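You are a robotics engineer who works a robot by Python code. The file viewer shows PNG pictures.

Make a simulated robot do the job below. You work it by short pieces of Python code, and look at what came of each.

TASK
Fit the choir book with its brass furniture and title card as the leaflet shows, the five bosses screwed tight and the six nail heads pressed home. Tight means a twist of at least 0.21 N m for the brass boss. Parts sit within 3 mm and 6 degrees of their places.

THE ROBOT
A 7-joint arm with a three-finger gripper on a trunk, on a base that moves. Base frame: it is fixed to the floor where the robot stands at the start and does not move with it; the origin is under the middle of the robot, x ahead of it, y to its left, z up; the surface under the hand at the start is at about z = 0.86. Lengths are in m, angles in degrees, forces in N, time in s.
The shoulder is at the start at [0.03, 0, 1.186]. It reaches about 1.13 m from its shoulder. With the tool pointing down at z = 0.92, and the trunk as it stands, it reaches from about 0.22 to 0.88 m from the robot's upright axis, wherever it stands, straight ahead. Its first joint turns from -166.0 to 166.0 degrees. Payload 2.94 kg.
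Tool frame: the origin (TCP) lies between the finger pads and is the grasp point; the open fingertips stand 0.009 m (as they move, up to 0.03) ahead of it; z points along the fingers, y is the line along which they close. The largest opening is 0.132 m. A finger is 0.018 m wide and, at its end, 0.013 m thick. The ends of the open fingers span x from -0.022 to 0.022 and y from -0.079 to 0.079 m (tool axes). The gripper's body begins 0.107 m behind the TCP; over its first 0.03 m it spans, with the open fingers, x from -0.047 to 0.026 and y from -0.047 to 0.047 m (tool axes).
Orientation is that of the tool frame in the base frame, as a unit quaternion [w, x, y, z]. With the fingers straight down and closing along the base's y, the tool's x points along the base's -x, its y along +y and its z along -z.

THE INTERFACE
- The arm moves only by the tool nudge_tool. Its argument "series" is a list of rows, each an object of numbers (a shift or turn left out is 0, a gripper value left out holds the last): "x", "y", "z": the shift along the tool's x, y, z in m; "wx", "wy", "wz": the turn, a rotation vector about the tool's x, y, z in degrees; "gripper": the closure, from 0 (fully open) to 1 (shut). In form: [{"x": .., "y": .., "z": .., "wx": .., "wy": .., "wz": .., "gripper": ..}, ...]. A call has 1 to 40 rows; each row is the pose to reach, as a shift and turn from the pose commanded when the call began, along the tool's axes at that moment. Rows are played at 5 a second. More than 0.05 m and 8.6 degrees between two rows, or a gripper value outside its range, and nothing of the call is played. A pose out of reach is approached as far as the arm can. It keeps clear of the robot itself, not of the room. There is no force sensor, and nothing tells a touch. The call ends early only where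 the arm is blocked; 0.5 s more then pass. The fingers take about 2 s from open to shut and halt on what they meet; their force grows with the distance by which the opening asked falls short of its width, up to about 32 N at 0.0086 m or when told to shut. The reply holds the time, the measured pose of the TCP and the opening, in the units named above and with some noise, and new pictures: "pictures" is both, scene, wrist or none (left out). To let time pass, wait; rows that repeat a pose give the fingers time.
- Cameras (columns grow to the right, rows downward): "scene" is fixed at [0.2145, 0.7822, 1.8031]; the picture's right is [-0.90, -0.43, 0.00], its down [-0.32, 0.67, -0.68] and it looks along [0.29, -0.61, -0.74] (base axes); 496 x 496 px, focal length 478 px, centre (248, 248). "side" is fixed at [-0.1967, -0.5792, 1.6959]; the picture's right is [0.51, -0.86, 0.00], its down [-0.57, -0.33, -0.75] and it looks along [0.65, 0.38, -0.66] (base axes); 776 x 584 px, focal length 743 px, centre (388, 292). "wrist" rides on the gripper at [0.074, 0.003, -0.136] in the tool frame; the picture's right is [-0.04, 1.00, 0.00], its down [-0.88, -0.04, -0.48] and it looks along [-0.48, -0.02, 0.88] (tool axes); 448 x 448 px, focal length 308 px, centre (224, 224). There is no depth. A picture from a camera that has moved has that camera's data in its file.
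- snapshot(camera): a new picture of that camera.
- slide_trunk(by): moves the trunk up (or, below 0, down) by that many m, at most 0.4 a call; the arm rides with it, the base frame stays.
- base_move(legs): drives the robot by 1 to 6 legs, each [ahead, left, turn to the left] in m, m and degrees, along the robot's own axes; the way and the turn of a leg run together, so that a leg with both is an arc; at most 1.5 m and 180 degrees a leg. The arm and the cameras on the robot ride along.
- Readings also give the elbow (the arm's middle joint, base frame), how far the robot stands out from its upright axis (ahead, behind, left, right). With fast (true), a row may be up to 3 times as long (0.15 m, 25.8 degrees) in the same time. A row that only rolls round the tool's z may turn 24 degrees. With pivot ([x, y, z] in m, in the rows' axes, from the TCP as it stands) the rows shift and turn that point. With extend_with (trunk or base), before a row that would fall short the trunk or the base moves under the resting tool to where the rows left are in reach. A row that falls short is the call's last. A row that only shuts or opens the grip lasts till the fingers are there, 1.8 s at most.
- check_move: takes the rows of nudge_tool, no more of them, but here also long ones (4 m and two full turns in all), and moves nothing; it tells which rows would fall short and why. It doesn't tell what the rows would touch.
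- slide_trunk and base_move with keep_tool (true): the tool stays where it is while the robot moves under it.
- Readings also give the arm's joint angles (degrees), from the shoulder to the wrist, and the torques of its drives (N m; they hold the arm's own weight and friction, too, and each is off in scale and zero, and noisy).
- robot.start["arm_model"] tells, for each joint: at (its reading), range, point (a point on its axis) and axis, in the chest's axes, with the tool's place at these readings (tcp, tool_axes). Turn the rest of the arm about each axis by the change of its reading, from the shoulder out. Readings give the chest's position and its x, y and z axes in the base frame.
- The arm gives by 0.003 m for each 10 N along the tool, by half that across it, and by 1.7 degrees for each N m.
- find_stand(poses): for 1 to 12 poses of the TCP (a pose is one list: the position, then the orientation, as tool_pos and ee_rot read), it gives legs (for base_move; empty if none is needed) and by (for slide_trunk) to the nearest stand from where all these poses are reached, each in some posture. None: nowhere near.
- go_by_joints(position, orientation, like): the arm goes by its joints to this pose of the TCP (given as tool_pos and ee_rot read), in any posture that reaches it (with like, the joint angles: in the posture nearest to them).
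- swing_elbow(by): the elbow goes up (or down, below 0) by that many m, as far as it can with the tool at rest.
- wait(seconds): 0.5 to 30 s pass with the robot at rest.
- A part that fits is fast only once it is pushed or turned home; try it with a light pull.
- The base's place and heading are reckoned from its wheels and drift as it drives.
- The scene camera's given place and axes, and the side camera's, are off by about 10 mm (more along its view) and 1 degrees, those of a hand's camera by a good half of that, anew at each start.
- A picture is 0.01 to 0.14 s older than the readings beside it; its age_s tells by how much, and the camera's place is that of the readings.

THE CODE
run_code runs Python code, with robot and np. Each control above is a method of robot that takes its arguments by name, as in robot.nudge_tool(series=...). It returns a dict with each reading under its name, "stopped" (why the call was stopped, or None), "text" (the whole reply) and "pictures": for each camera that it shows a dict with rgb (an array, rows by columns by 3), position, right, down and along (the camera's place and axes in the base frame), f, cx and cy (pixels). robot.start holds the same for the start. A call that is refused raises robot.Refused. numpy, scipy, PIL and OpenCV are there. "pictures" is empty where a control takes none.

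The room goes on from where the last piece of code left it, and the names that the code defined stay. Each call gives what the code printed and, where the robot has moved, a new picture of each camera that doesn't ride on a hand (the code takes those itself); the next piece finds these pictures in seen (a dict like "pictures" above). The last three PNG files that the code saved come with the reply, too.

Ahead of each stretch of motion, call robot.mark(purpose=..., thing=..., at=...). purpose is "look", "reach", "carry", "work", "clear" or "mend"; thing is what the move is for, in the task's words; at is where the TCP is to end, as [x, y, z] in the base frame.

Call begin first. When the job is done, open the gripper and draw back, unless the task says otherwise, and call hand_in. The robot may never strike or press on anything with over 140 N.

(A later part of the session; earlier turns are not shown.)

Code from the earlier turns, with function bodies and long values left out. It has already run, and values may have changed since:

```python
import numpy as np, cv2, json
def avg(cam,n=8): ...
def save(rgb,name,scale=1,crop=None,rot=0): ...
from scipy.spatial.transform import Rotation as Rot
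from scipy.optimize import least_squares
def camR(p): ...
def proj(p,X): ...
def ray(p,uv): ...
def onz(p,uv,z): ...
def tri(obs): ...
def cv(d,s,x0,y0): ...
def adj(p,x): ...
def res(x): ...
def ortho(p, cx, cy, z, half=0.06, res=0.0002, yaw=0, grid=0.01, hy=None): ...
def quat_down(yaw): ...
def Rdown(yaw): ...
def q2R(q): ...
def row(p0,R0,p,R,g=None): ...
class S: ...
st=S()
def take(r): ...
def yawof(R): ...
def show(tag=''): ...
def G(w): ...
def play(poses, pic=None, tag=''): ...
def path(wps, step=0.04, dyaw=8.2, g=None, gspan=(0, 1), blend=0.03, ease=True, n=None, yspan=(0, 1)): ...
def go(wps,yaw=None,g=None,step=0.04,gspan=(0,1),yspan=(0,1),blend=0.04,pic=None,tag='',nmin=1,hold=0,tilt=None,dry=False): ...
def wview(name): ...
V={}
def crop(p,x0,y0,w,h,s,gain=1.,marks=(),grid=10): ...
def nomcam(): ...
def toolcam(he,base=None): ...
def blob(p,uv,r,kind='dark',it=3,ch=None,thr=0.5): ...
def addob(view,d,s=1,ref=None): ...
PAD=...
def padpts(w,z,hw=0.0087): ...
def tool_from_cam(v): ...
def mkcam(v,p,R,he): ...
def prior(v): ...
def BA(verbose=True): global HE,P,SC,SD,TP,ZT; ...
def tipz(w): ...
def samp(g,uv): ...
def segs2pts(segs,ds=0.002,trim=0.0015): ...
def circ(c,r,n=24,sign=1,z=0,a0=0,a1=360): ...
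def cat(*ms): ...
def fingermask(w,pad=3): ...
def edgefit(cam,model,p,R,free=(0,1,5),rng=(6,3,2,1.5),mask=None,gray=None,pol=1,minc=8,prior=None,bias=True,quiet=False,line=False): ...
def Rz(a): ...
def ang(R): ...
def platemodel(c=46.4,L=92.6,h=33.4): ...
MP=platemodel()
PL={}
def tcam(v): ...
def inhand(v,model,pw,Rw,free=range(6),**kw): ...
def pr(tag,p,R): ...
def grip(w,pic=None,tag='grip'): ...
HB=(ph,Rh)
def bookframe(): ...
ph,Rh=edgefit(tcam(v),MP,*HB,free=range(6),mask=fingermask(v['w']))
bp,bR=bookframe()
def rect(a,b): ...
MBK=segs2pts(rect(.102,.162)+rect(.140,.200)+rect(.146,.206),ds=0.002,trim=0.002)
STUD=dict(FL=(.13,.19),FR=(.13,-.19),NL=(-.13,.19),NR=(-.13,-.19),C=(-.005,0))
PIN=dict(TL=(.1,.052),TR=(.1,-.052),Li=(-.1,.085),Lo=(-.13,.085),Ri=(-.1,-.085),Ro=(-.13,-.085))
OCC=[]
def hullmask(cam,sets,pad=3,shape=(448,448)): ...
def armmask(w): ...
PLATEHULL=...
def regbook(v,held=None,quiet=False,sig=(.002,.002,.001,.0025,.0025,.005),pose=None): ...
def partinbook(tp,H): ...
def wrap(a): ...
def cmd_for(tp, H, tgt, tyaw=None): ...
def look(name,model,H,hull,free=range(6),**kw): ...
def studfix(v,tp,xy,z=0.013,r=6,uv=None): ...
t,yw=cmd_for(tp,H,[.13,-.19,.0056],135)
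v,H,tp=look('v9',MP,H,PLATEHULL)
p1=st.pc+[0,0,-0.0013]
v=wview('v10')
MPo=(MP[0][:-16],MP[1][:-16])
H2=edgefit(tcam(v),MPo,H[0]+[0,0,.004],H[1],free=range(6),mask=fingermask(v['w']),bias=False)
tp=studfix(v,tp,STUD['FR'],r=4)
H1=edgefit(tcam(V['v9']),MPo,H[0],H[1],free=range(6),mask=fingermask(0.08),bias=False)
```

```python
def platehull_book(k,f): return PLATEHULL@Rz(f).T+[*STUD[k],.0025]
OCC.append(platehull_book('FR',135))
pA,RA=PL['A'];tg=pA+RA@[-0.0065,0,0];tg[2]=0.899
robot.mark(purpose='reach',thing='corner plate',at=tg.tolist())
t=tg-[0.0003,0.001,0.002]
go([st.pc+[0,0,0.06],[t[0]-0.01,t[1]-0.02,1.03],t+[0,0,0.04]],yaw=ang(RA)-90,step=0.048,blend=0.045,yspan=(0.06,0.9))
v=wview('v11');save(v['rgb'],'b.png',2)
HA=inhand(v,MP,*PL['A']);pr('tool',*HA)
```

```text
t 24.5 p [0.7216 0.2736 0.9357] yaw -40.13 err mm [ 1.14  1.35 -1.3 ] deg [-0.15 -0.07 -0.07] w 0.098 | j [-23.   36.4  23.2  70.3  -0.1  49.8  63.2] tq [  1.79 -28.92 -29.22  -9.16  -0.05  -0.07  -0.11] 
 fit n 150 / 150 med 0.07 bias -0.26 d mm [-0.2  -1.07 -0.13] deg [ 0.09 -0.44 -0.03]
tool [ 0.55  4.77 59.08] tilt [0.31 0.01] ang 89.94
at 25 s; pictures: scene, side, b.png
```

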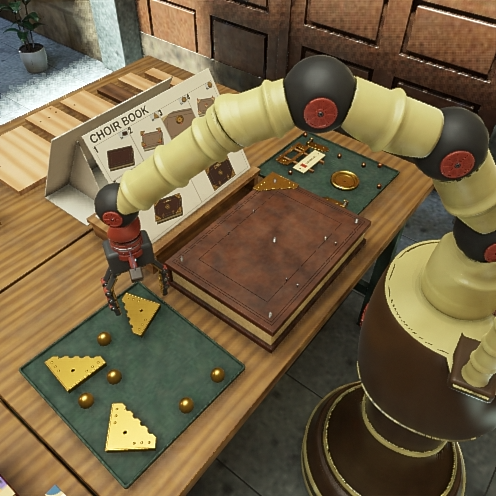

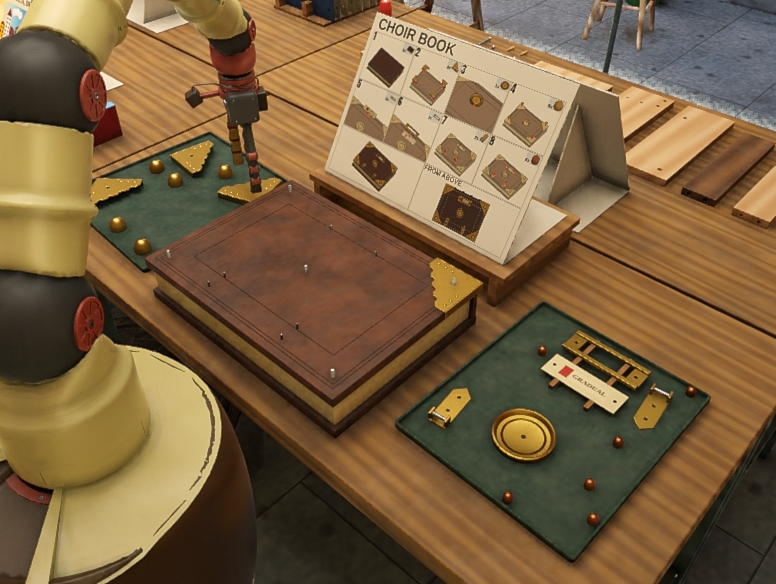

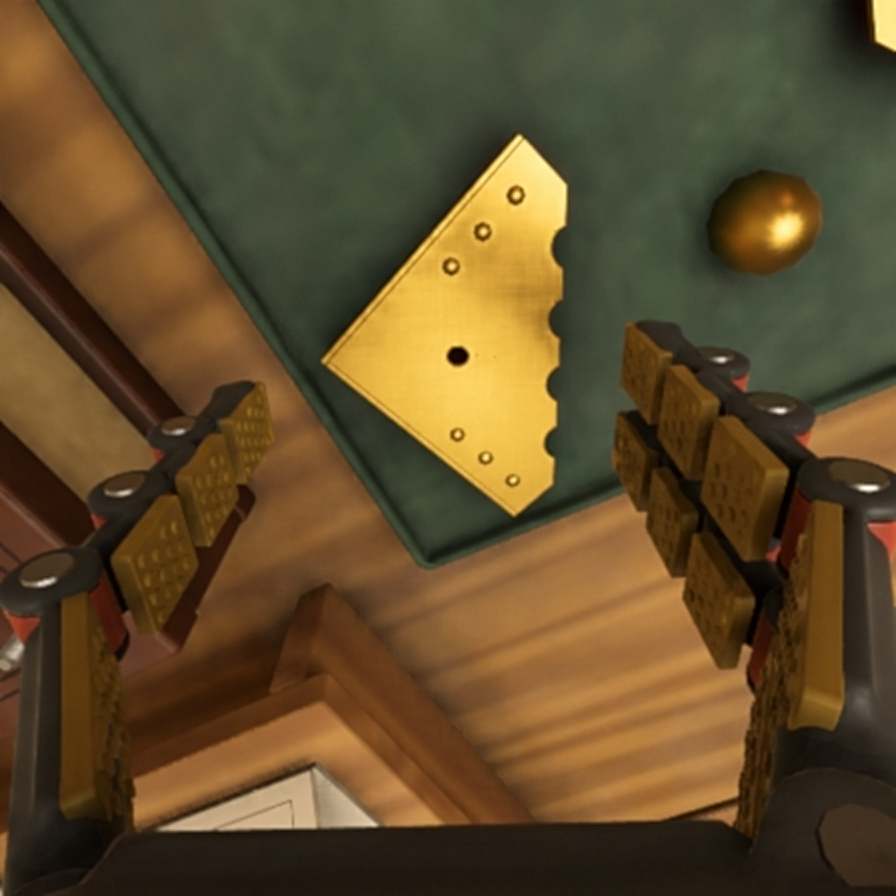

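```python
def toolshift(d): return st.pc+st.Rc@np.array(d,float)
def descend_plate(Hh,name,hy=0.0064,fa=90):
    d=Hh[0]-[0,hy,0.0212];dy=-wrap(ang(Hh[1])-fa)
    go([toolshift(d)],yaw=st.yaw+dy,step=0.02)
    v=wview(name);H=edgefit(tcam(v),MP,[0,hy,0.0212],Rz(fa)@np.diag([1.,-1,-1]),free=range(6),mask=fingermask(v['w']));pr('tool',*H);return v,H
v,H=descend_plate(HA,'v12')
e=H[0]-[0,.0064,.0212]
assert np.abs(e[:2]).max()<0.0025 and abs(e[2])<0.0013,e
grip(0.073)
assert 0.077<st.w<0.082
def carry_plate(k,f,dy,name,via=(),z=1.02):
    robot.mark(purpose='carry',thing='corner plate',at=(bp+bR@[*STUD[k],0.026]).tolist())
    t=bp+bR@[STUD[k][0]+dy[0],STUD[k][1]+dy[1],0];t[2]=z
    pb,Rb_=partinbook((st.pc,st.Rc),H)
    go([np.r_[st.pc[:2],z+0.005]]+list(via)+[t],yaw=st.yaw+wrap(f-ang(Rb_)),step=0.045,blend=0.045,yspan=(0.15,1))
    return look(name,MP,H,PLATEHULL)
v,H,tp=carry_plate('NR',45,(0.045,0.06),'v13')
save(crop(v,0,0,448,448,2.5,1,st.dbg),'a.png')
```

```text
t 25.4 p [0.7196 0.2718 0.8996] yaw -40.13 err mm [0.62 0.44 0.48] deg [-0.15 -0.07 -0.14] w 0.098 | j [-23.   38.6  24.5  69.9  -0.1  46.6  63.2] tq [  0.7  -29.02 -28.74  -8.78   0.01  -0.1   -0.05] 
 fit n 150 / 150 med 0.07 bias -0.37 d mm [0.21 0.75 0.73] deg [-0.23 -0.03 -0.09]
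tool [ 0.21  7.15 21.93] tilt [ 0.03 -0.23] ang 89.91
grip t 27.1 p [0.7201 0.2713 0.8987] yaw -39.99 err mm [ 1.12 -0.06 -0.42] deg [-0.32  0.12  0.01] w 0.0799 | j [-23.   38.8  24.5  69.8  -0.2  46.8  63.3] tq [  0.4  -29.27 -28.75  -8.63  -0.08   0.02   0.07] 
 t 30.5 p [ 0.4063 -0.1191  1.021 ] yaw -57.13 err mm [-1.63  0.16  1.  ] deg [-0.05  0.16  0.15] w 0.0799 | j [ 20.2 -13.3  34.2 122.5   0.   36.5  37. ] tq [  0.77 -10.58 -20.88  -8.18  -0.03  -0.18  -0.08] 
 fit n 134 / 150 med 0.11 bias -0.55 d mm [-0.39 -0.79 -0.58] deg [-0.57  0.51 -0.13]
 reg v13 n 347 tool [ 0.4085 -0.1188  1.0219] -prior [1.19 0.31 1.37] [-0.01  0.   -0.03] -cmd (array([0.57, 0.49, 1.88]), array([-0.07,  0.12,  0.14]))
 in tool [-0.18  6.37 21.34] tilt [-0.48 -0.81] ang 89.78
 in book [ -79.95 -125.06   57.71] tilt [-0.13 -0.81] ang 45.26
at 31 s; pictures: scene, side, a.png
```

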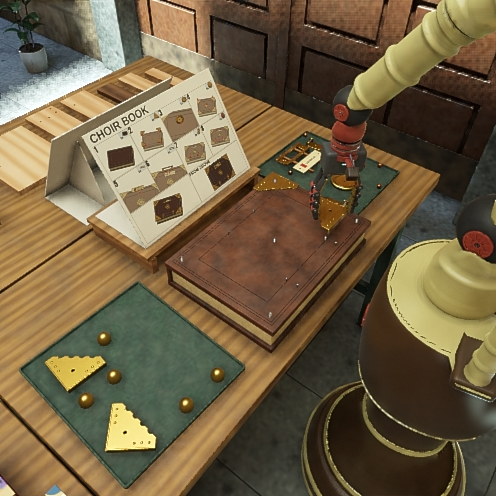

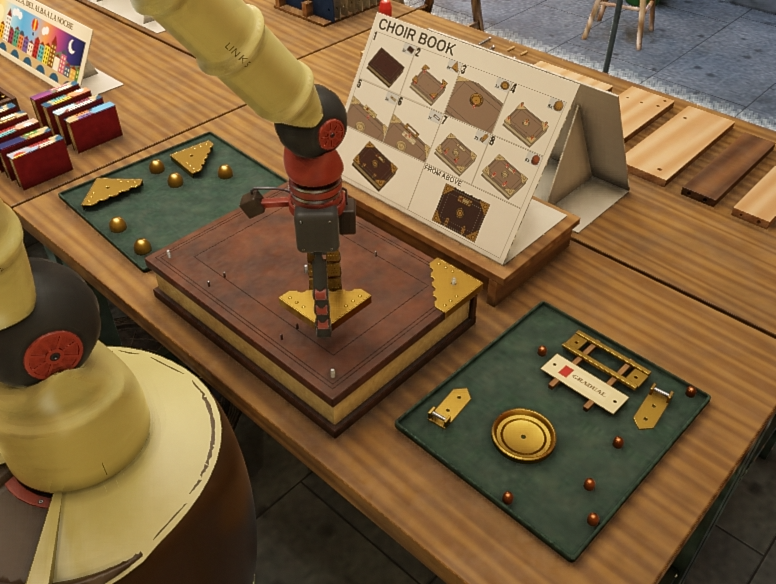

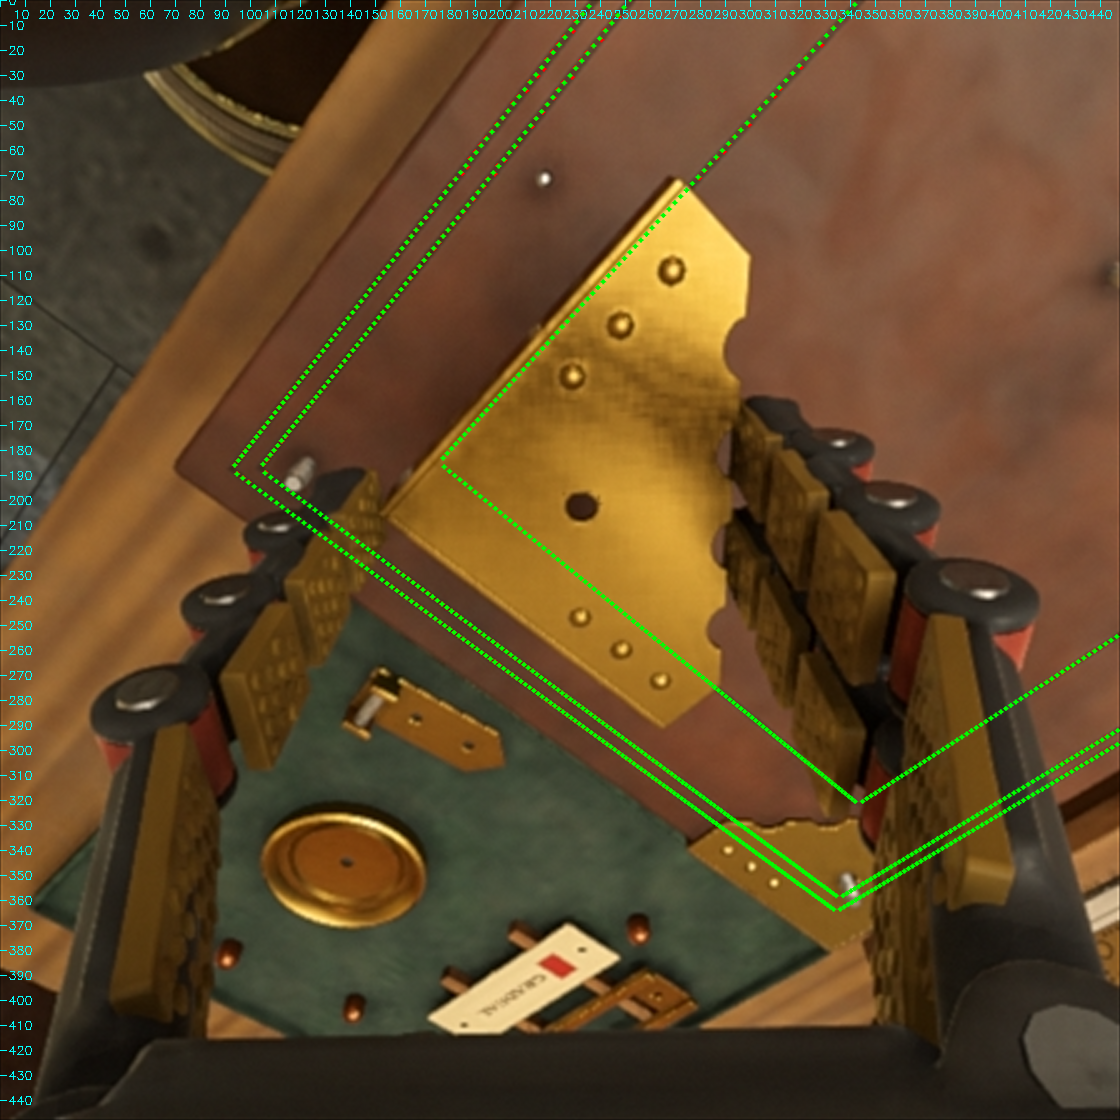

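```python
def hover_plate(k,f,name):
    t,yw=cmd_for(tp,H,[*STUD[k],.018],f)
    go([t+[0,0,0.025],t],yaw=yw,step=0.03,blend=0.025)
    v=wview(name);tp2=regbook(v,PLATEHULL@H[1].T+H[0]);pr('in book',*partinbook(tp2,H))
    u=proj(toolcam(HE),H[0]);c=mkcam(v,*tp2,HE);us=proj(c,bp+bR@[*STUD[k],.013]);print('hole px',u,'stud px pred',us)
    save(np.hstack([crop(v,0,0,448,448,1.5,1,st.dbg,grid=0),crop(v,int(u[0])-28,int(u[1])-28,56,56,12,1.3,[u,(*us,(255,0,0))])]),'b.png')
    return v,tp2
v,tp=hover_plate('NR',45,'v14')
```

```text
t 32.8 p [ 0.3461 -0.1713  0.9799] yaw -57.74 err mm [ 0.81  0.85 -0.39] deg [-0.06 -0.1  -0.2 ] w 0.0799 | j [ 33.  -14.   38.3 126.5   0.3  28.9  24.5] tq [  1.26 -10.08 -20.1   -6.84   0.09   0.17  -0.08] 
 reg v14 n 86 tool [ 0.3477 -0.1711  0.9768] -prior [ 1.11 -0.17 -3.32] [-0.    0.    0.01] -cmd (array([ 2.42,  1.07, -3.53]), array([-0.01, -0.14, -0.23]))
in book [-128.2  -189.03   12.61] tilt [-0.38 -0.93] ang 44.64
hole px [233.1365 203.0008] stud px pred [229.5947 202.4933]
at 33 s; pictures: scene, side, b.png
```

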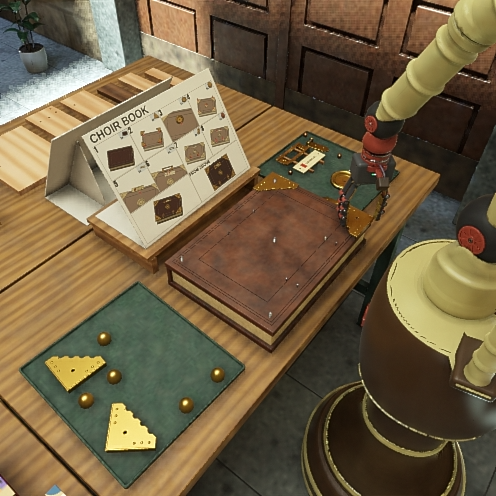

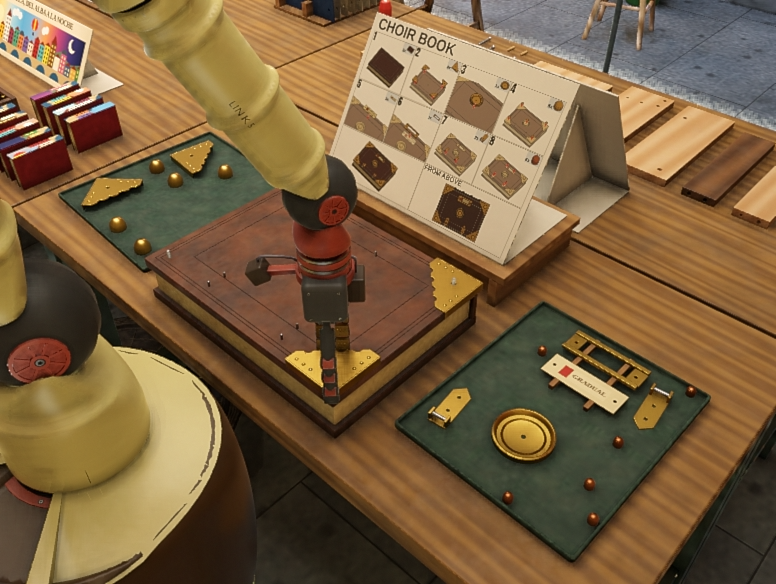

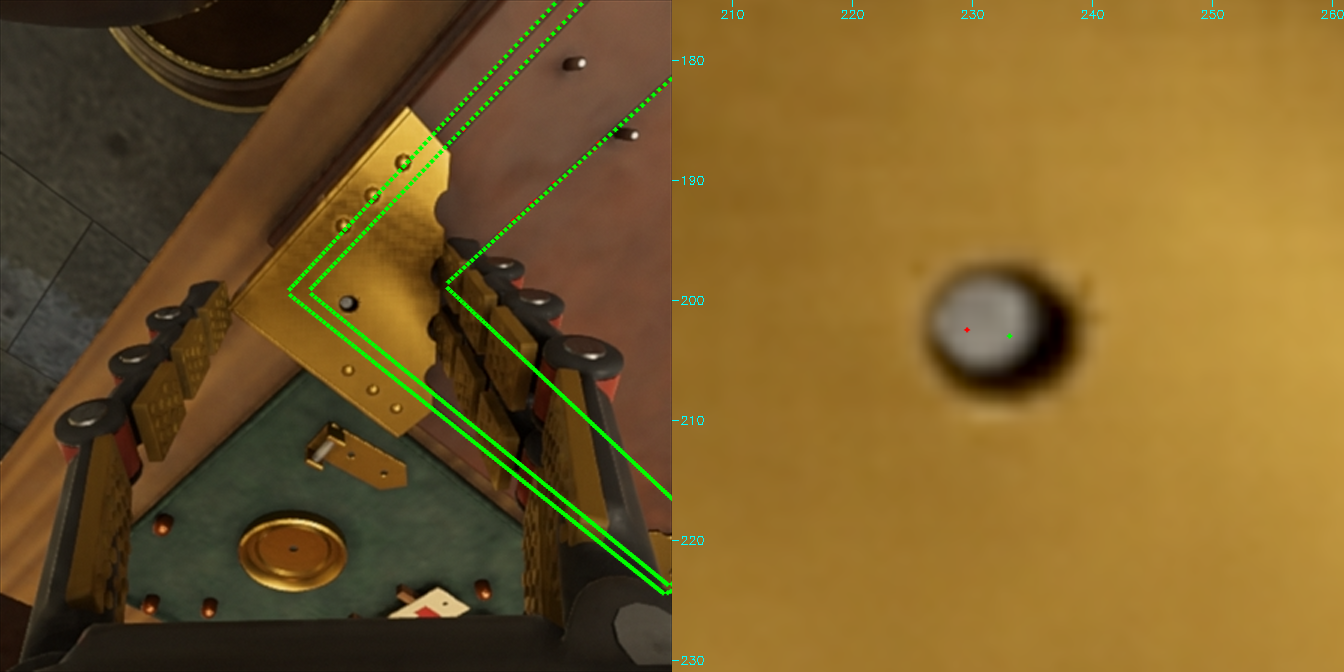

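```python
from scipy.ndimage import gaussian_filter1d
ZS,ZP=0.013,0.0095
def linemeas(v,tp,held=None,rg=3.5,occ=None):
    c=mkcam(v,*tp,HE);X,N=MBK;Xw=X@bR.T+bp;dep=((Xw-c['position'])@camR(c))[:,2];k=(dep>0.05)&(dep<0.55);X,N,Xw,dep=X[k],N[k],Xw[k],dep[k]
    u=proj(c,Xw);k=(u>5).all(1)&(u<443).all(1);X,N,Xw,dep,u=X[k],N[k],Xw[k],dep[k],u[k]
    m=armmask(v['w'])|hullmask(c,[Q@bR.T+bp for Q in (OCC if occ is None else occ)],4)
    if held is not None: m|=hullmask(toolcam(HE),[held],4)
    k=~m[u[:,1].astype(int),u[:,0].astype(int)];X,N,Xw,dep,u=X[k],N[k],Xw[k],dep[k],u[k]
    if len(X)==0: return X,u,u
    t=proj(c,Xw+np.cross([0,0,1.],N)@bR.T*1e-4)-u;t/=np.linalg.norm(t,axis=1)[:,None];n=np.stack([t[:,1],-t[:,0]],1)
    g=np.log(np.asarray(v['rgb']).astype(np.float32).sum(-1)+20);s=np.arange(-9,9.01,.1)
    pro=sum(samp(g,u[:,None]+n[:,None]*s[None,:,None]+t[:,None]*k) for k in(-1,0,1))/3
    sc=np.abs(((proj(c,Xw+N@bR.T*1e-3)-u)*n).sum(1));E=[];ok=[]
    for i in range(len(X)):
        sg=max(.8,sc[i]*.6);d=gaussian_filter1d(pro[i],sg*10,order=2,mode='nearest',truncate=6)*(sg*10)**2;r_=min(rg,sc[i]*2.6)
        w=np.where(np.abs(s)<=r_)[0];j=w[np.argmax(d[w])];E.append(u[i]+n[i]*s[j]);ok.append(d[j]>0.025 and w[0]<j<w[-1] and sc[i]>.5)
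    ok=np.array(ok);return X[ok],np.array(E)[ok],n[ok]
def ptmeas(v,tp,held=None,skip=(),occ=None):
    c=mkcam(v,*tp,HE);m=armmask(v['w'])
    if held is not None: m|=hullmask(toolcam(HE),[held],5)
    out={}
    for k,xy in [('s'+a,b) for a,b in STUD.items()]+[('p'+a,b) for a,b in PIN.items()]:
        if k in skip or k in GONE: continue
        Xw=bp+bR@[*xy,ZS if k[0]=='s' else ZP];dep=((Xw-c['position'])@camR(c))[2]
        if dep<0.05 or dep>0.5: continue
        u=proj(c,Xw)
        if (u<8).any() or (u>440).any() or m[int(u[1]),int(u[0])]: continue
        r=max(3,308/dep*(0.0036 if k[0]=='s' else 0.0026));q=blob(v,u,r,'bright',thr=.6)
        if np.linalg.norm(q-u)<4 and v['rgb'][int(q[1]),int(q[0]),2]>130: out[k]=q
    return out
GONE=set()
def ptX(k,zs=None,zp=None): return np.array([*STUD[k[1:]],zs or ZS]) if k[0]=='s' else np.array([*PIN[k[1:]],zp or ZP])
MEAS={}
def reg(v,held=None,extra={},quiet=False,sp=0.0006,skip=(),init=None):
    p0,R0=prior(v);x=np.zeros(6)
    def pose(x): return p0+x[:3],Rot.from_rotvec(x[3:]).as_matrix()@R0
    for rg in (4.5,2.5,1.5):
        X,E,n=linemeas(v,pose(x),held,rg);pts=dict(ptmeas(v,pose(x),held,skip),**extra);wl=0.25*max(1,np.sqrt(len(X)/25))
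        def res(x):
            c=mkcam(v,*pose(x),HE);r=[((proj(c,X@bR.T+bp)-E)*n).sum(1)/0.25 if len(X) else []]
            r[0]=np.sign(r[0])*np.sqrt(np.log1p(np.square(r[0])/rg)*rg)*0.25/wl
            for k,u in pts.items():
                e=(proj(c,bp+bR@ptX(k))-u)/0.4;r.append(np.sign(e)*np.sqrt(4*np.log1p(e*e/4)))
            return np.concatenate(r+[x[:3]/sp,x[3:]/np.radians(.1)])
        so=least_squares(res,x,x_scale=1e-3);x=so.x
    tp=pose(x);c=mkcam(v,*tp,HE);MEAS[v['name']]=(X,E,n,pts);sd=np.sqrt(np.diag(np.linalg.inv(so.jac.T@so.jac)))[:3]
    st.dbg=[(*q,(0,255,0)) for q in E]+[(*q,(255,0,0)) for q in pts.values()]
    if not quiet: print(' reg',v['name'],'n',len(X),'med %.2f'%(np.median(np.abs(((proj(c,X@bR.T+bp)-E)*n).sum(1))) if len(X) else 0),{k:np.round(proj(c,bp+bR@ptX(k))-u,1).tolist() for k,u in pts.items()},'-prior',np.round(x[:3]*1000,2),np.round(np.degrees(x[3:]),2),'sd',np.round(sd*1000,2),'-cmd',None if v['pc'] is None else np.round((tp[0]-v['pc'])*1000,2))
    return tp
hullB=PLATEHULL@HB[1].T+HB[0];hullA=PLATEHULL@H[1].T+H[0]
OCCs=OCC;OCC=OCCs[:-1]
for k in ('v1','v2'): reg(V[k])
reg(V['v7'],hullB);reg(V['v8'],hullB,dict(sFR=np.array((233.1,202.1))));reg(V['v10'],hullB,dict(sFR=np.array((231.75,210.26))))
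OCC=OCCs
reg(V['v13'],hullA);reg(V['v14'],hullA,dict(sNR=np.array((231.2,202.0))))
def calib(fitf=False,apply=True):
    global HE,bp,bR,ZS,ZP
    ks=list(MEAS);pri=[prior(V[k]) for k in ks]
    def un(x):
        he=[HE[0]+x[:3],Rot.from_rotvec(x[3:6]).as_matrix()@HE[1]];return he,bp+x[6:9],Rot.from_rotvec(x[9:12]).as_matrix()@bR
    def res(x):
        he,b,B=un(x);r=[];f=308.2+x[14]*1000
        for i,k in enumerate(ks):
            y=x[15+6*i:21+6*i];c=mkcam(V[k],pri[i][0]+y[:3],Rot.from_rotvec(y[3:]).as_matrix()@pri[i][1],he);c['f']=f;X,E,n,pts=MEAS[k]
            if len(X):
                e=((proj(c,X@B.T+b)-E)*n).sum(1)/0.25;r.append(np.sign(e)*np.sqrt(np.log1p(e*e))/max(1,np.sqrt(len(X)/25)))
            for q_,u in pts.items():
                e=(proj(c,b+B@ptX(q_,ZS+x[12],ZP+x[13]))-u)/0.4;r.append(np.sign(e)*np.sqrt(4*np.log1p(e*e/4)))
            r+=[y[:3]/0.0006,y[3:]/np.radians(.1)]
        tc=toolcam(he);tc['f']=f
        for w,u in PAD: r.append((proj(tc,padpts(w,tipz(w)))-np.array(u)).ravel()/1.0)
        r.append([x[14]*1000/(3 if fitf else .01)]);r.append(Rot.from_matrix(B@Rz(-ang(B))).as_rotvec()[:2]/np.radians(.1))
        return np.concatenate(r)
    so=least_squares(res,np.zeros(15+6*len(ks)),x_scale=1e-3);x=so.x;sd=np.sqrt(np.diag(np.linalg.inv(so.jac.T@so.jac)))
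    print('calib cost %.1f'%so.cost,'dHE',np.round(x[:3]*1e3,2),np.round(np.degrees(x[3:6]),2),'sd',np.round(sd[:3]*1e3,2),np.round(np.degrees(sd[3:6]),2),'dbook',np.round(x[6:9]*1e3,2),np.round(np.degrees(x[9:12]),2),'dZ',np.round(x[12:14]*1e3,2),'df %.2f'%(x[14]*1e3))
    print(' view dev',np.round(x[15:].reshape(-1,6)[:,:3]*1e3,1).tolist())
    if apply: HE,bp,bR=un(x);ZS+=x[12];ZP+=x[13]
calib(True,False);calib(False,True)
print(HE[0],bp,ang(bR),ZS,ZP)
tp=reg(V['v14'],hullA,dict(sNR=np.array((231.2,202.0))))
H=edgefit(tcam(v),MP,*H,free=(0,1,5),mask=fingermask(v['w']));pr('tool',*H);pr('book',*partinbook(tp,H))
```

```text
reg v1 n 499 med 0.00 {'sFR': [-0.1, 0.1], 'sC': [0.0, 0.1], 'pTR': [-0.1, -0.2]} -prior [ 0.02  0.12 -0.09] [ 0.01 -0.    0.02] sd [0.41 0.36 0.44] -cmd [ 0.55  0.63 -0.1 ]
 reg v2 n 980 med 0.00 {'sFL': [-0.0, -0.1], 'sNL': [0.1, 0.1], 'sC': [0.0, 0.0], 'pTL': [0.2, -0.1], 'pTR': [-0.1, -0.0], 'pLi': [-0.0, -0.1], 'pLo': [0.0, -0.1]} -prior [-0.75 -0.05 -0.04] [-0.03  0.12  0.01] sd [0.29 0.29 0.15] -cmd [-0.49  0.43 -0.36]
 reg v7 n 177 med 0.10 {'sFL': [-0.2, 0.1], 'sFR': [-0.3, 0.2]} -prior [ 0.28  0.64 -0.07] [ 0.04 -0.    0.04] sd [0.15 0.14 0.25] -cmd [ 0.93 -1.    2.11]
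 reg v8 n 107 med 0.10 {'sFR': [-0.2, 0.1]} -prior [ 0.67 -1.08  0.41] [0.   0.   0.02] sd [0.22 0.11 0.3 ] -cmd [ 0.15 -1.16  1.46]
 reg v10 n 88 med 0.10 {'sFR': [-0.2, 0.2]} -prior [ 0.55 -0.29  0.04] [-0.02 -0.01  0.04] sd [0.2  0.11 0.27] -cmd [-0.  -0.1  1.4]
 reg v13 n 343 med 0.10 {'pRo': [-0.3, 0.2]} -prior [ 0.83 -0.15  0.78] [ 0.04 -0.14  0.04] sd [0.13 0.21 0.26] -cmd [0.21 0.03 1.29]
 reg v14 n 91 med 0.12 {'pRi': [-0.1, 0.1], 'pRo': [-0.1, -0.0], 'sNR': [-0.5, -0.3]} -prior [ 0.1   0.21 -0.37] [ 0.02 -0.    0.07] sd [0.08 0.13 0.25] -cmd [ 1.41  1.45 -0.58]
calib cost 34.1 dHE [-0.37 -0.56 -0.13] [-0.17  0.14 -0.05] sd [0.37 0.33 0.55] [0.08 0.09 0.1 ] dbook [-0.49  0.22  0.11] [ 0.02  0.05 -0.02] dZ [0.05 0.16] df -0.17
 view dev [[0.2, -0.2, -0.2], [-0.6, 0.0, 0.0], [0.0, 0.8, -0.2], [0.3, -0.8, 0.1], [0.2, -0.0, -0.2], [0.4, -0.2, 0.8], [-0.4, 0.4, -0.4]]
calib cost 34.1 dHE [-0.33 -0.56 -0.22] [-0.17  0.15 -0.05] sd [0.31 0.33 0.33] [0.08 0.09 0.1 ] dbook [-0.48  0.22  0.08] [ 0.01  0.05 -0.02] dZ [0.05 0.17] df -0.00
 view dev [[0.1, -0.2, -0.2], [-0.7, -0.0, 0.1], [0.0, 0.8, -0.2], [0.3, -0.8, 0.1], [0.2, -0.0, -0.3], [0.4, -0.2, 0.8], [-0.4, 0.4, -0.4]]
[ 0.0717  0.004  -0.1351] [ 0.518  -0.0099  0.9429] -12.207714427154963 0.013045880126097366 0.009666361790997544
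 reg v14 n 90 med 0.11 {'pRi': [-0.0, 0.1], 'pRo': [0.0, -0.1], 'sNR': [-0.4, -0.2]} -prior [-0.39  0.4  -0.37] [0.02 0.01 0.02] sd [0.08 0.13 0.24] -cmd [ 0.91  1.64 -0.58]
 fit n 132 / 150 med 0.11 bias -0.51 d mm [0.03 0.01 0.  ] deg [ 0.  0. -0.]
tool [-0.15  6.38 21.34] tilt [-0.48 -0.81] ang 89.77
book [-129.23 -188.91   15.38] tilt [-0.42 -0.95] ang 44.68
at 33 s; pictures: none, as the robot has not moved
```

```python
MP=platemodel(c=45.9,L=92.2,h=33.5);MP=cat((MP[0][:-16],MP[1][:-16]),circ((0,0),.0036,16,-1))
H=edgefit(tcam(V['v12']),MP,*H,free=range(6),mask=fingermask(.098));pr('tool v12',*H)
H=edgefit(tcam(v),MP,*H,free=(0,1,5),mask=fingermask(v['w']));pr('tool',*H);pr('book',*partinbook(tp,H));print(proj(toolcam(HE),H[0]))
def lower(t,yw,step=0.004,first=0.0):
    a=np.r_[t[:2],st.pc[2]+first];n=int(np.ceil(abs(t[2]-a[2])/step))
    R=Rot.from_rotvec(st.tilt,degrees=True).as_matrix()@Rdown(yw)
    ps=[(a,R,None)]+[(a+(t-a)*(i+1)/n,R,None) for i in range(n)]
    r=play(ps);st.yaw=yw;return r
t,yw=cmd_for(tp,H,[*STUD['NR'],.0052],45)
print((t-st.pc)*1000,yw-st.yaw)
lower(t,yw)
v=wview('v15');save(crop(v,100,50,260,260,4,1.2),'a.png')
tp=reg(v,PLATEHULL@H[1].T+H[0]);pr('book',*partinbook(tp,H))
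```

```text
fit n 148 / 148 med 0.07 bias -0.08 d mm [0.55 0.56 0.58] deg [ 0.78 -0.62  0.13]
tool v12 [ 0.39  6.93 21.92] tilt [ 0.14 -0.03] ang 89.90
 fit n 132 / 148 med 0.13 bias -0.13 d mm [-0.52 -0.66  0.  ] deg [ 0.    0.   -0.01]
tool [-0.13  6.27 21.92] tilt [ 0.14 -0.03] ang 89.89
book [-129.32 -188.97   14.8 ] tilt [-0.3   0.04] ang 44.56
[233.0161 202.5586]
[-0.8662 -0.9019 -9.6033] 0.4356710879839625
 t 33.9 p [ 0.344  -0.1714  0.9722] yaw -57.13 err mm [-0.42  1.65  1.51] deg [ 0.05 -0.16 -0.02] w 0.0799 | j [ 33.4 -13.3  39.2 126.3   0.6  27.6  23.2] tq [  0.1  -10.1  -19.12  -6.5   -0.33   0.09   0.57] 
 reg v15 n 86 med 0.11 {'pRi': [-0.0, -0.0], 'pRo': [0.0, -0.0]} -prior [-0.34  0.18 -0.4 ] [-0.01  0.02  0.02] sd [0.08 0.15 0.29] -cmd [0.1  1.91 1.11]
book [-130.89 -189.85    6.9 ] tilt [-0.26 -0.08] ang 45.18
at 34 s; pictures: scene, side, a.png
```

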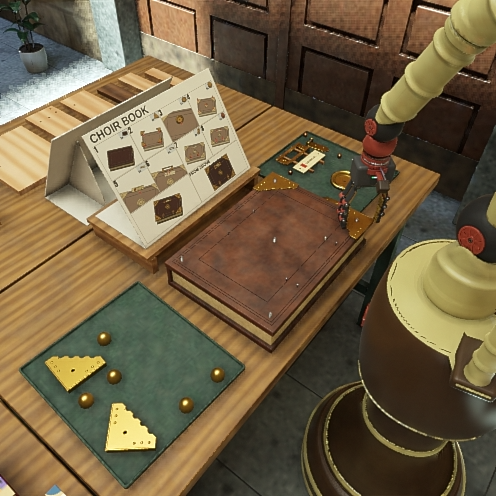

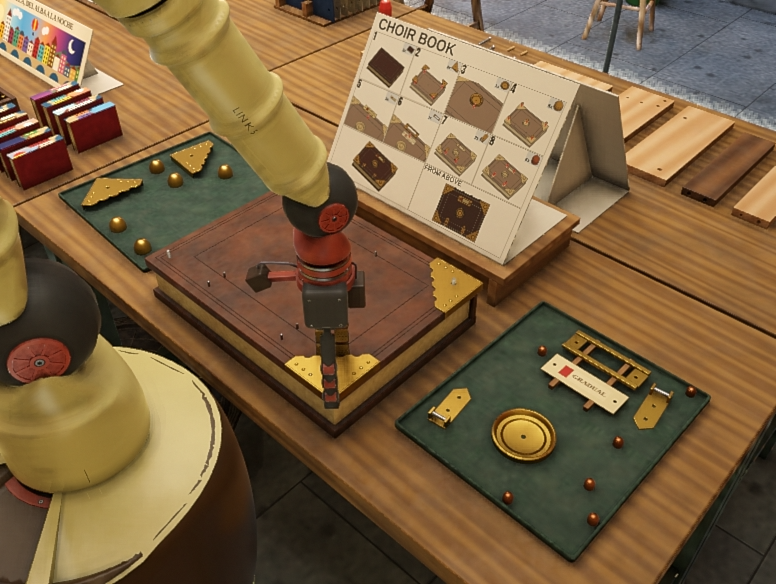

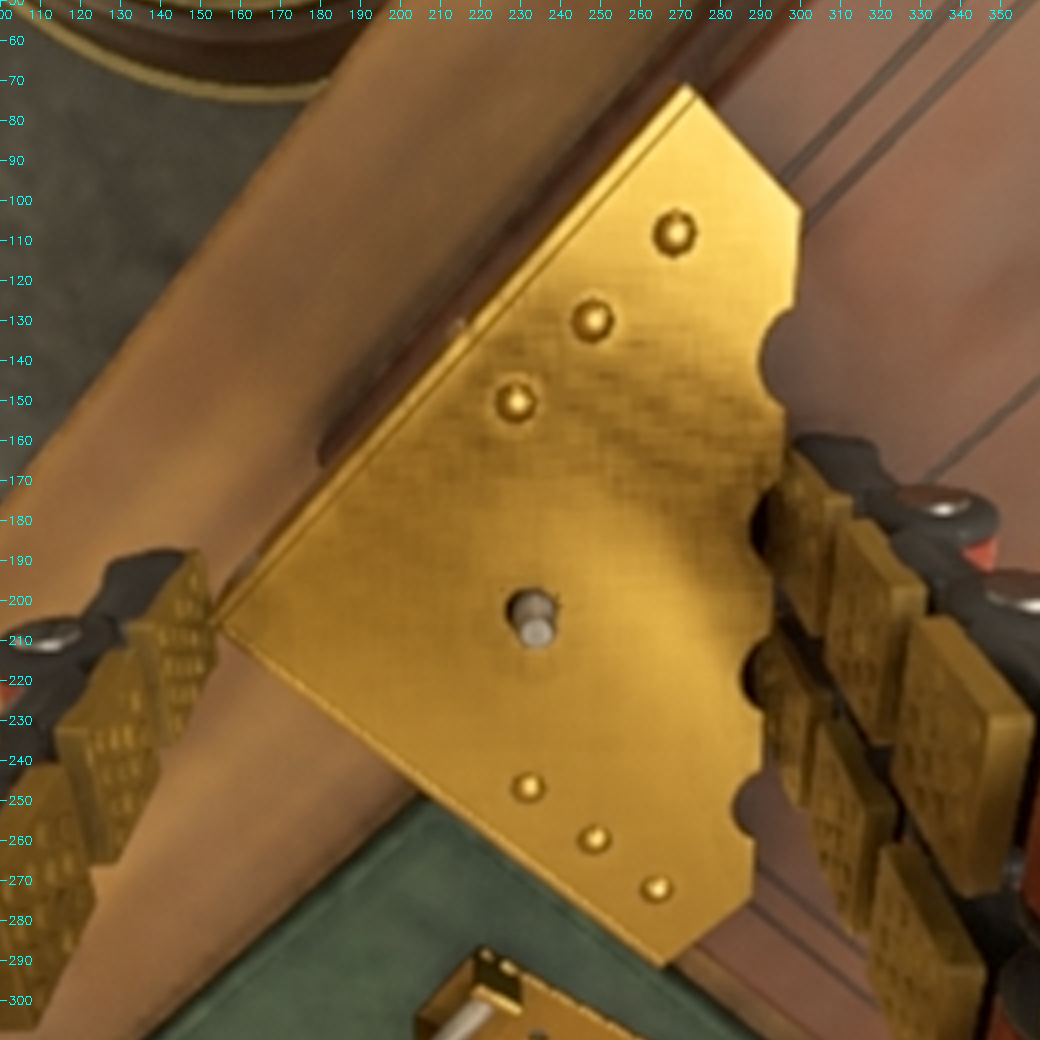

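```python
robot.mark(purpose='clear',thing='corner plate',at=st.p.tolist())
p1=st.pc+[0,0,-0.001]
play([(p1,st.Rc,st.g),(p1,st.Rc,G(0.098))])
v=wview('v16');save(crop(v,100,50,260,260,3,1.2),'a.png')
MPo=(MP[0][:-16],MP[1][:-16])
H2=edgefit(tcam(v),MPo,H[0]+[0,0,.003],H[1],free=range(6),mask=fingermask(v['w']),bias=False)
tp=reg(v,PLATEHULL@H2[1].T+H2[0]);pb,Rb_=partinbook(tp,H2);pr('book',pb,Rb_)
assert pb[2]<0.0045
OCC.append(platehull_book('NR',45))
pD,RD=PL['D'];tg=pD+RD@[-0.0045,0,0];tg[2]=0.9
robot.mark(purpose='reach',thing='corner plate',at=tg.tolist())
t=tg-[0.0003,0.001,0.001]
go([st.pc+[0,0,0.06],[0.53,0.36,1.03],t+[0,0,0.07],t+[0,0,0.04]],yaw=ang(RD)+90,step=0.048,blend=0.045,yspan=(0.06,0.9))
v=wview('v17');save(v['rgb'],'b.png',2)
HD=inhand(v,MP,*PL['D']);pr('tool',*HD)
```

```text
t 34.9 p [ 0.3441 -0.173   0.9694] yaw -57.13 err mm [-0.32  0.05 -0.29] deg [ 0.05 -0.16 -0.02] w 0.098 | j [ 33.5 -13.1  39.3 126.3   0.6  27.4  23.2] tq [  0.78 -10.09 -19.53  -6.34  -0.02   0.08   0.01] 
 fit n 131 / 132 med 0.11 bias 0.00 d mm [0.44 0.17 0.85] deg [ 1.25 -1.49  0.46]
 reg v16 n 81 med 0.19 {'pRi': [0.1, 0.1], 'pRo': [0.2, 0.0]} -prior [0.2  1.33 0.09] [0.05 0.   0.03] sd [0.11 0.13 0.22] -cmd [0.39 1.23 0.51]
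book [-130.61 -190.02    1.46] tilt [-0.49  1.86] ang 44.71
 t 39.2 p [0.5899 0.5378 0.94  ] yaw -16.21 err mm [-0.03  3.2   1.  ] deg [-0.1   0.13  0.11] w 0.098 | j [-46.6  43.   20.1  61.5  -0.1  55.1  62.9] tq [  0.68 -29.88 -30.03  -9.95   0.09  -0.13  -0.1 ] 
 fit n 148 / 148 med 0.08 bias 0.20 d mm [ 0.66 -1.2  -0.06] deg [-0.03  0.25 -0.12]
tool [-1.04 -8.5  62.6 ] tilt [-0.15 -0.08] ang -90.04
at 39 s; pictures: scene, side, a.png, b.png
```

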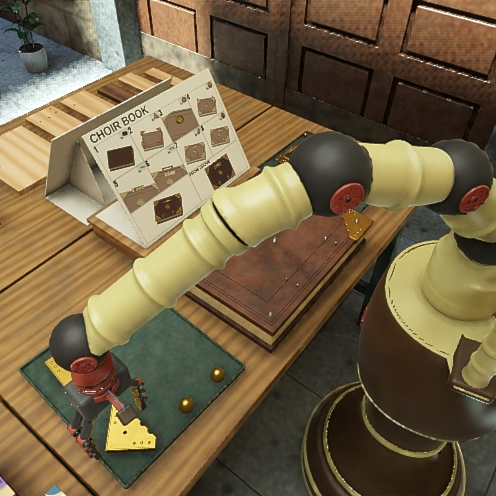

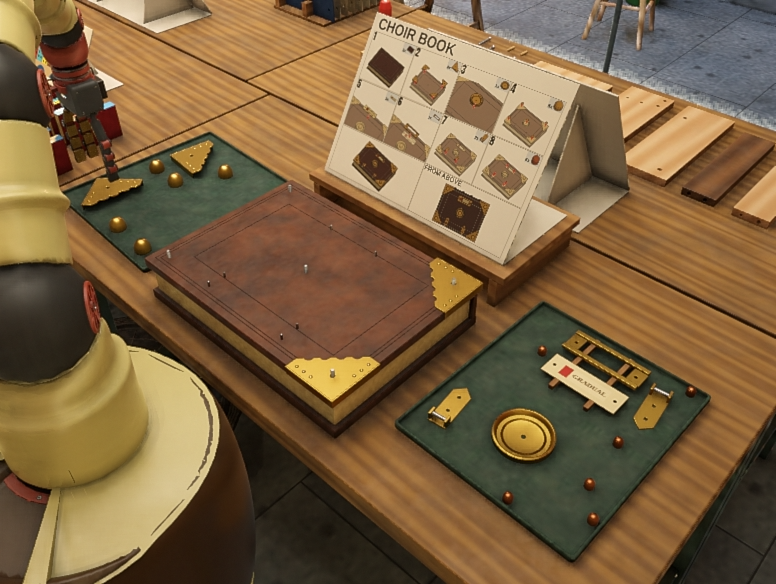

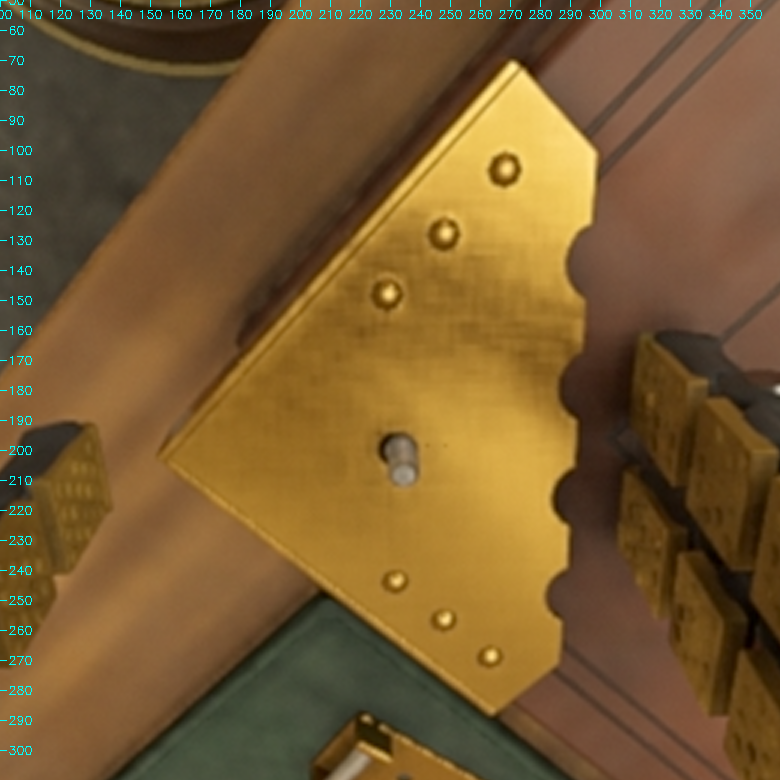

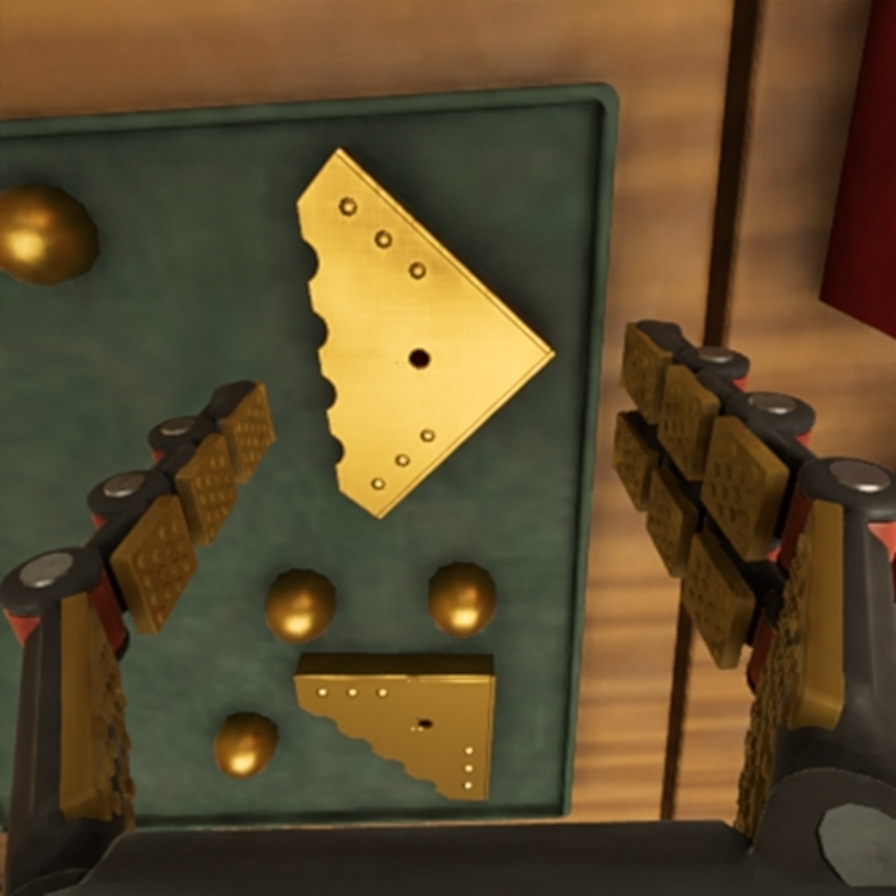

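```python
def descend_plate(Hh,name,hy=0.0064,fa=90,hz=0.0215):
    d=Hh[0]-[0,hy,hz];dy=-wrap(ang(Hh[1])-fa)
    go([toolshift(d)],yaw=st.yaw+dy,step=0.02)
    v=wview(name);H=edgefit(tcam(v),MP,[0,hy,hz],Rz(fa)@np.diag([1.,-1,-1]),free=range(6),rng=(9,5,3,2,1.5),mask=fingermask(v['w']));pr('tool',*H);return v,H
v,H=descend_plate(HD,'v18',-0.0045,-90,0.0215)
e=H[0]-[0,-.0045,.0218]
assert np.abs(e[:2]).max()<0.0025 and abs(e[2])<0.0015,e
grip(0.069)
v=wview('v19');H=edgefit(tcam(v),MP,*H,free=range(6),mask=fingermask(v['w']));pr('tool',*H)
save(crop(v,100,60,260,260,4,1.3),'a.png')
```

```text
t 40.9 p [0.5896 0.5337 0.9   ] yaw -16.21 err mm [-0.21  3.24  2.1 ] deg [0.   0.   0.07] w 0.098 | j [-46.2  44.7  21.7  61.8   0.   51.4  62.5] tq [  1.15 -30.78 -29.87  -9.39   0.03   0.04  -0.08] 
 fit n 148 / 148 med 0.06 bias 0.07 d mm [0.81 1.87 0.77] deg [ 0.15  0.25 -0.01]
tool [ 0.81 -2.63 22.27] tilt [-0.25  0.15] ang -90.01
grip t 42.6 p [0.5893 0.531  0.9003] yaw -16.21 err mm [-0.51  0.54  2.4 ] deg [-0.1   0.13  0.07] w 0.0754 | j [-46.2  44.7  21.7  61.7   0.   51.5  62.4] tq [  1.21 -29.95 -29.83  -9.47   0.02   0.21  -0.07] 
 fit n 135 / 148 med 0.05 bias 0.07 d mm [-0.17 -1.76  0.41] deg [-0.   -0.13  1.54]
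tool [ 0.64 -4.4  22.68] tilt [-0.12  0.14] ang -88.47
at 43 s; pictures: scene, side, a.png
```

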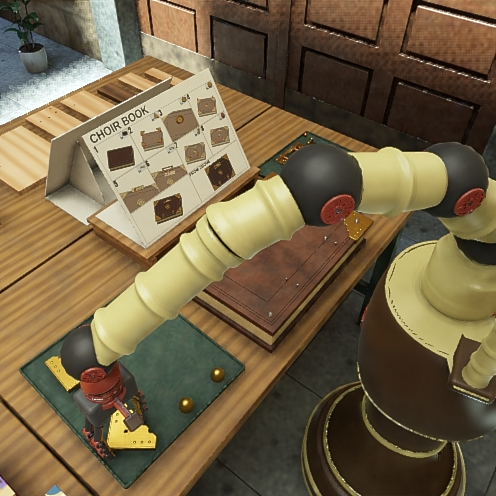

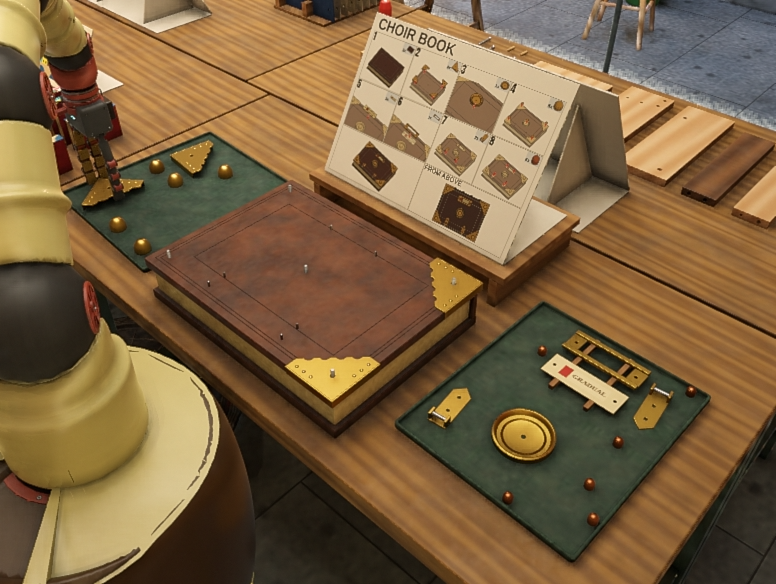

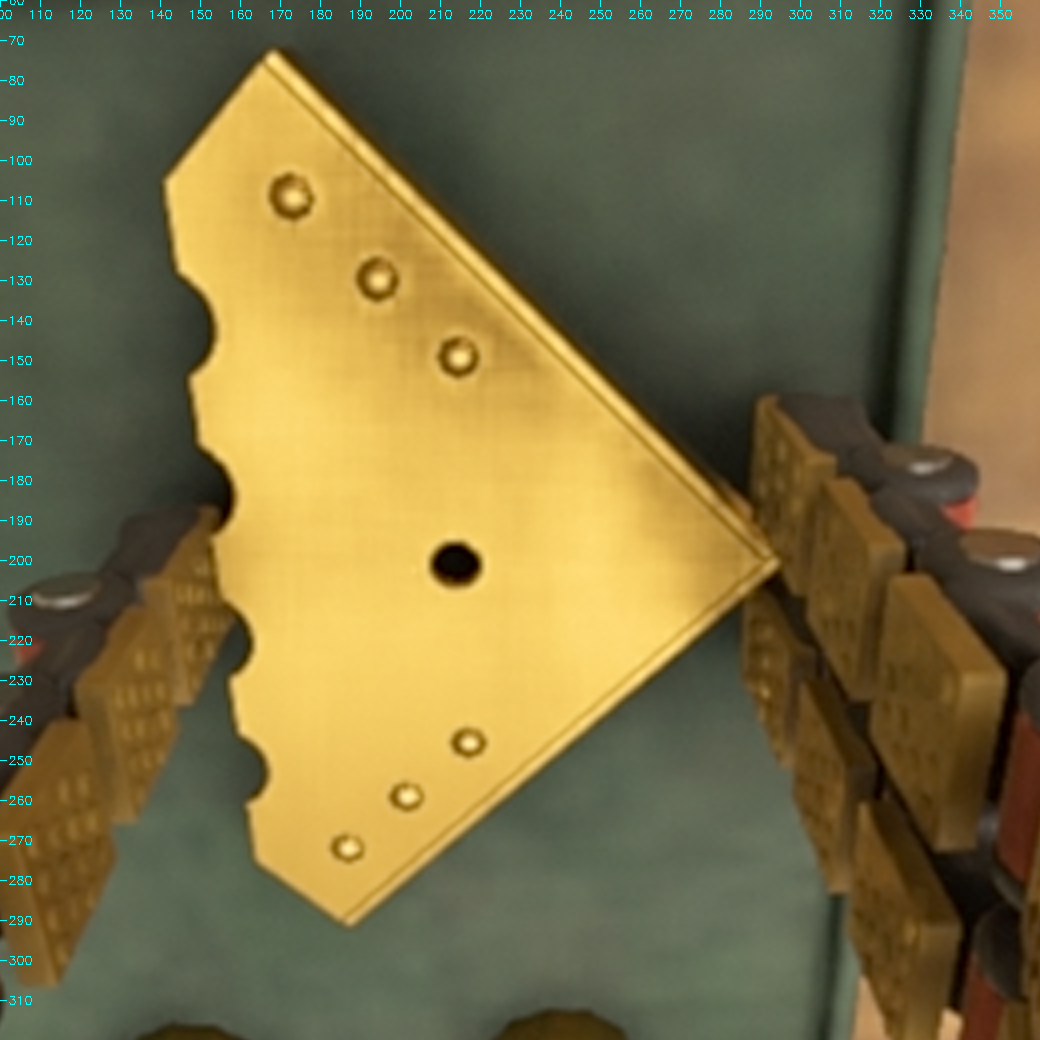

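```python
def carry_to(k,f,name,z=0.0205,off=(0.0003,0.0005,0.001),zc=1.015):
    robot.mark(purpose='carry',thing='corner plate',at=(bp+bR@[*STUD[k],0.026]).tolist())
    t,yw=cmd_for((st.pc+off,st.Rc),H,[*STUD[k],z],f)
    go([np.r_[st.pc[:2],zc+0.008],np.r_[t[:2],zc],t],yaw=yw,step=0.042,blend=0.03,yspan=(0.15,.85))
    v=wview(name);H2=edgefit(tcam(v),MP,*H,free=range(6),mask=fingermask(v['w']),prior=np.array([.001,.001,.0002,.003,.003,.03]));pr('tool',*H2)
    tp2=reg(v,PLATEHULL@H2[1].T+H2[0]);pr('in book',*partinbook(tp2,H2))
    u=proj(toolcam(HE),H2[0]);c=mkcam(v,*tp2,HE);us=proj(c,bp+bR@[*STUD[k],.013]);print('hole px',u,'stud px pred',us)
    save(np.hstack([crop(v,0,0,448,448,1.5,1,st.dbg,grid=0),crop(v,int(u[0])-28,int(u[1])-28,56,56,12,1.3,[u,(*us,(255,0,0))])]),'b.png')
    return v,H2,tp2
H=(H[0]+(H[0]-HE[0])/(H[0]-HE[0])[2]*-0.0009,H[1])
v,H,tp=carry_to('FL',-135,'v20')
```

```text
t 46.6 p [0.6897 0.1505 0.9852] yaw -55.54 err mm [0.6  1.11 1.13] deg [ 0.05 -0.15  0.14] w 0.0754 | j [-13.9  23.   27.3  81.7   0.   47.6  69.6] tq [  1.1  -25.88 -28.84  -9.32   0.04  -0.06  -0.08] 
 fit n 135 / 148 med 0.07 bias -0.04 d mm [-0.42 -0.06  0.88] deg [-0.01 -0.07 -0.04]
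tool [ 0.63 -4.41 22.66] tilt [-0.05  0.13] ang -88.51
 reg v20 n 149 med 0.11 {} -prior [-0.76  1.56  0.28] [ 0.02  0.05 -0.09] sd [0.19 0.19 0.31] -cmd [0.41 2.91 1.32]
in book [129.89 192.06  19.93] tilt [-0.01  0.01] ang -134.95
hole px [213.8842 201.4356] stud px pred [211.9016 198.9407]
at 47 s; pictures: scene, side, b.png
```

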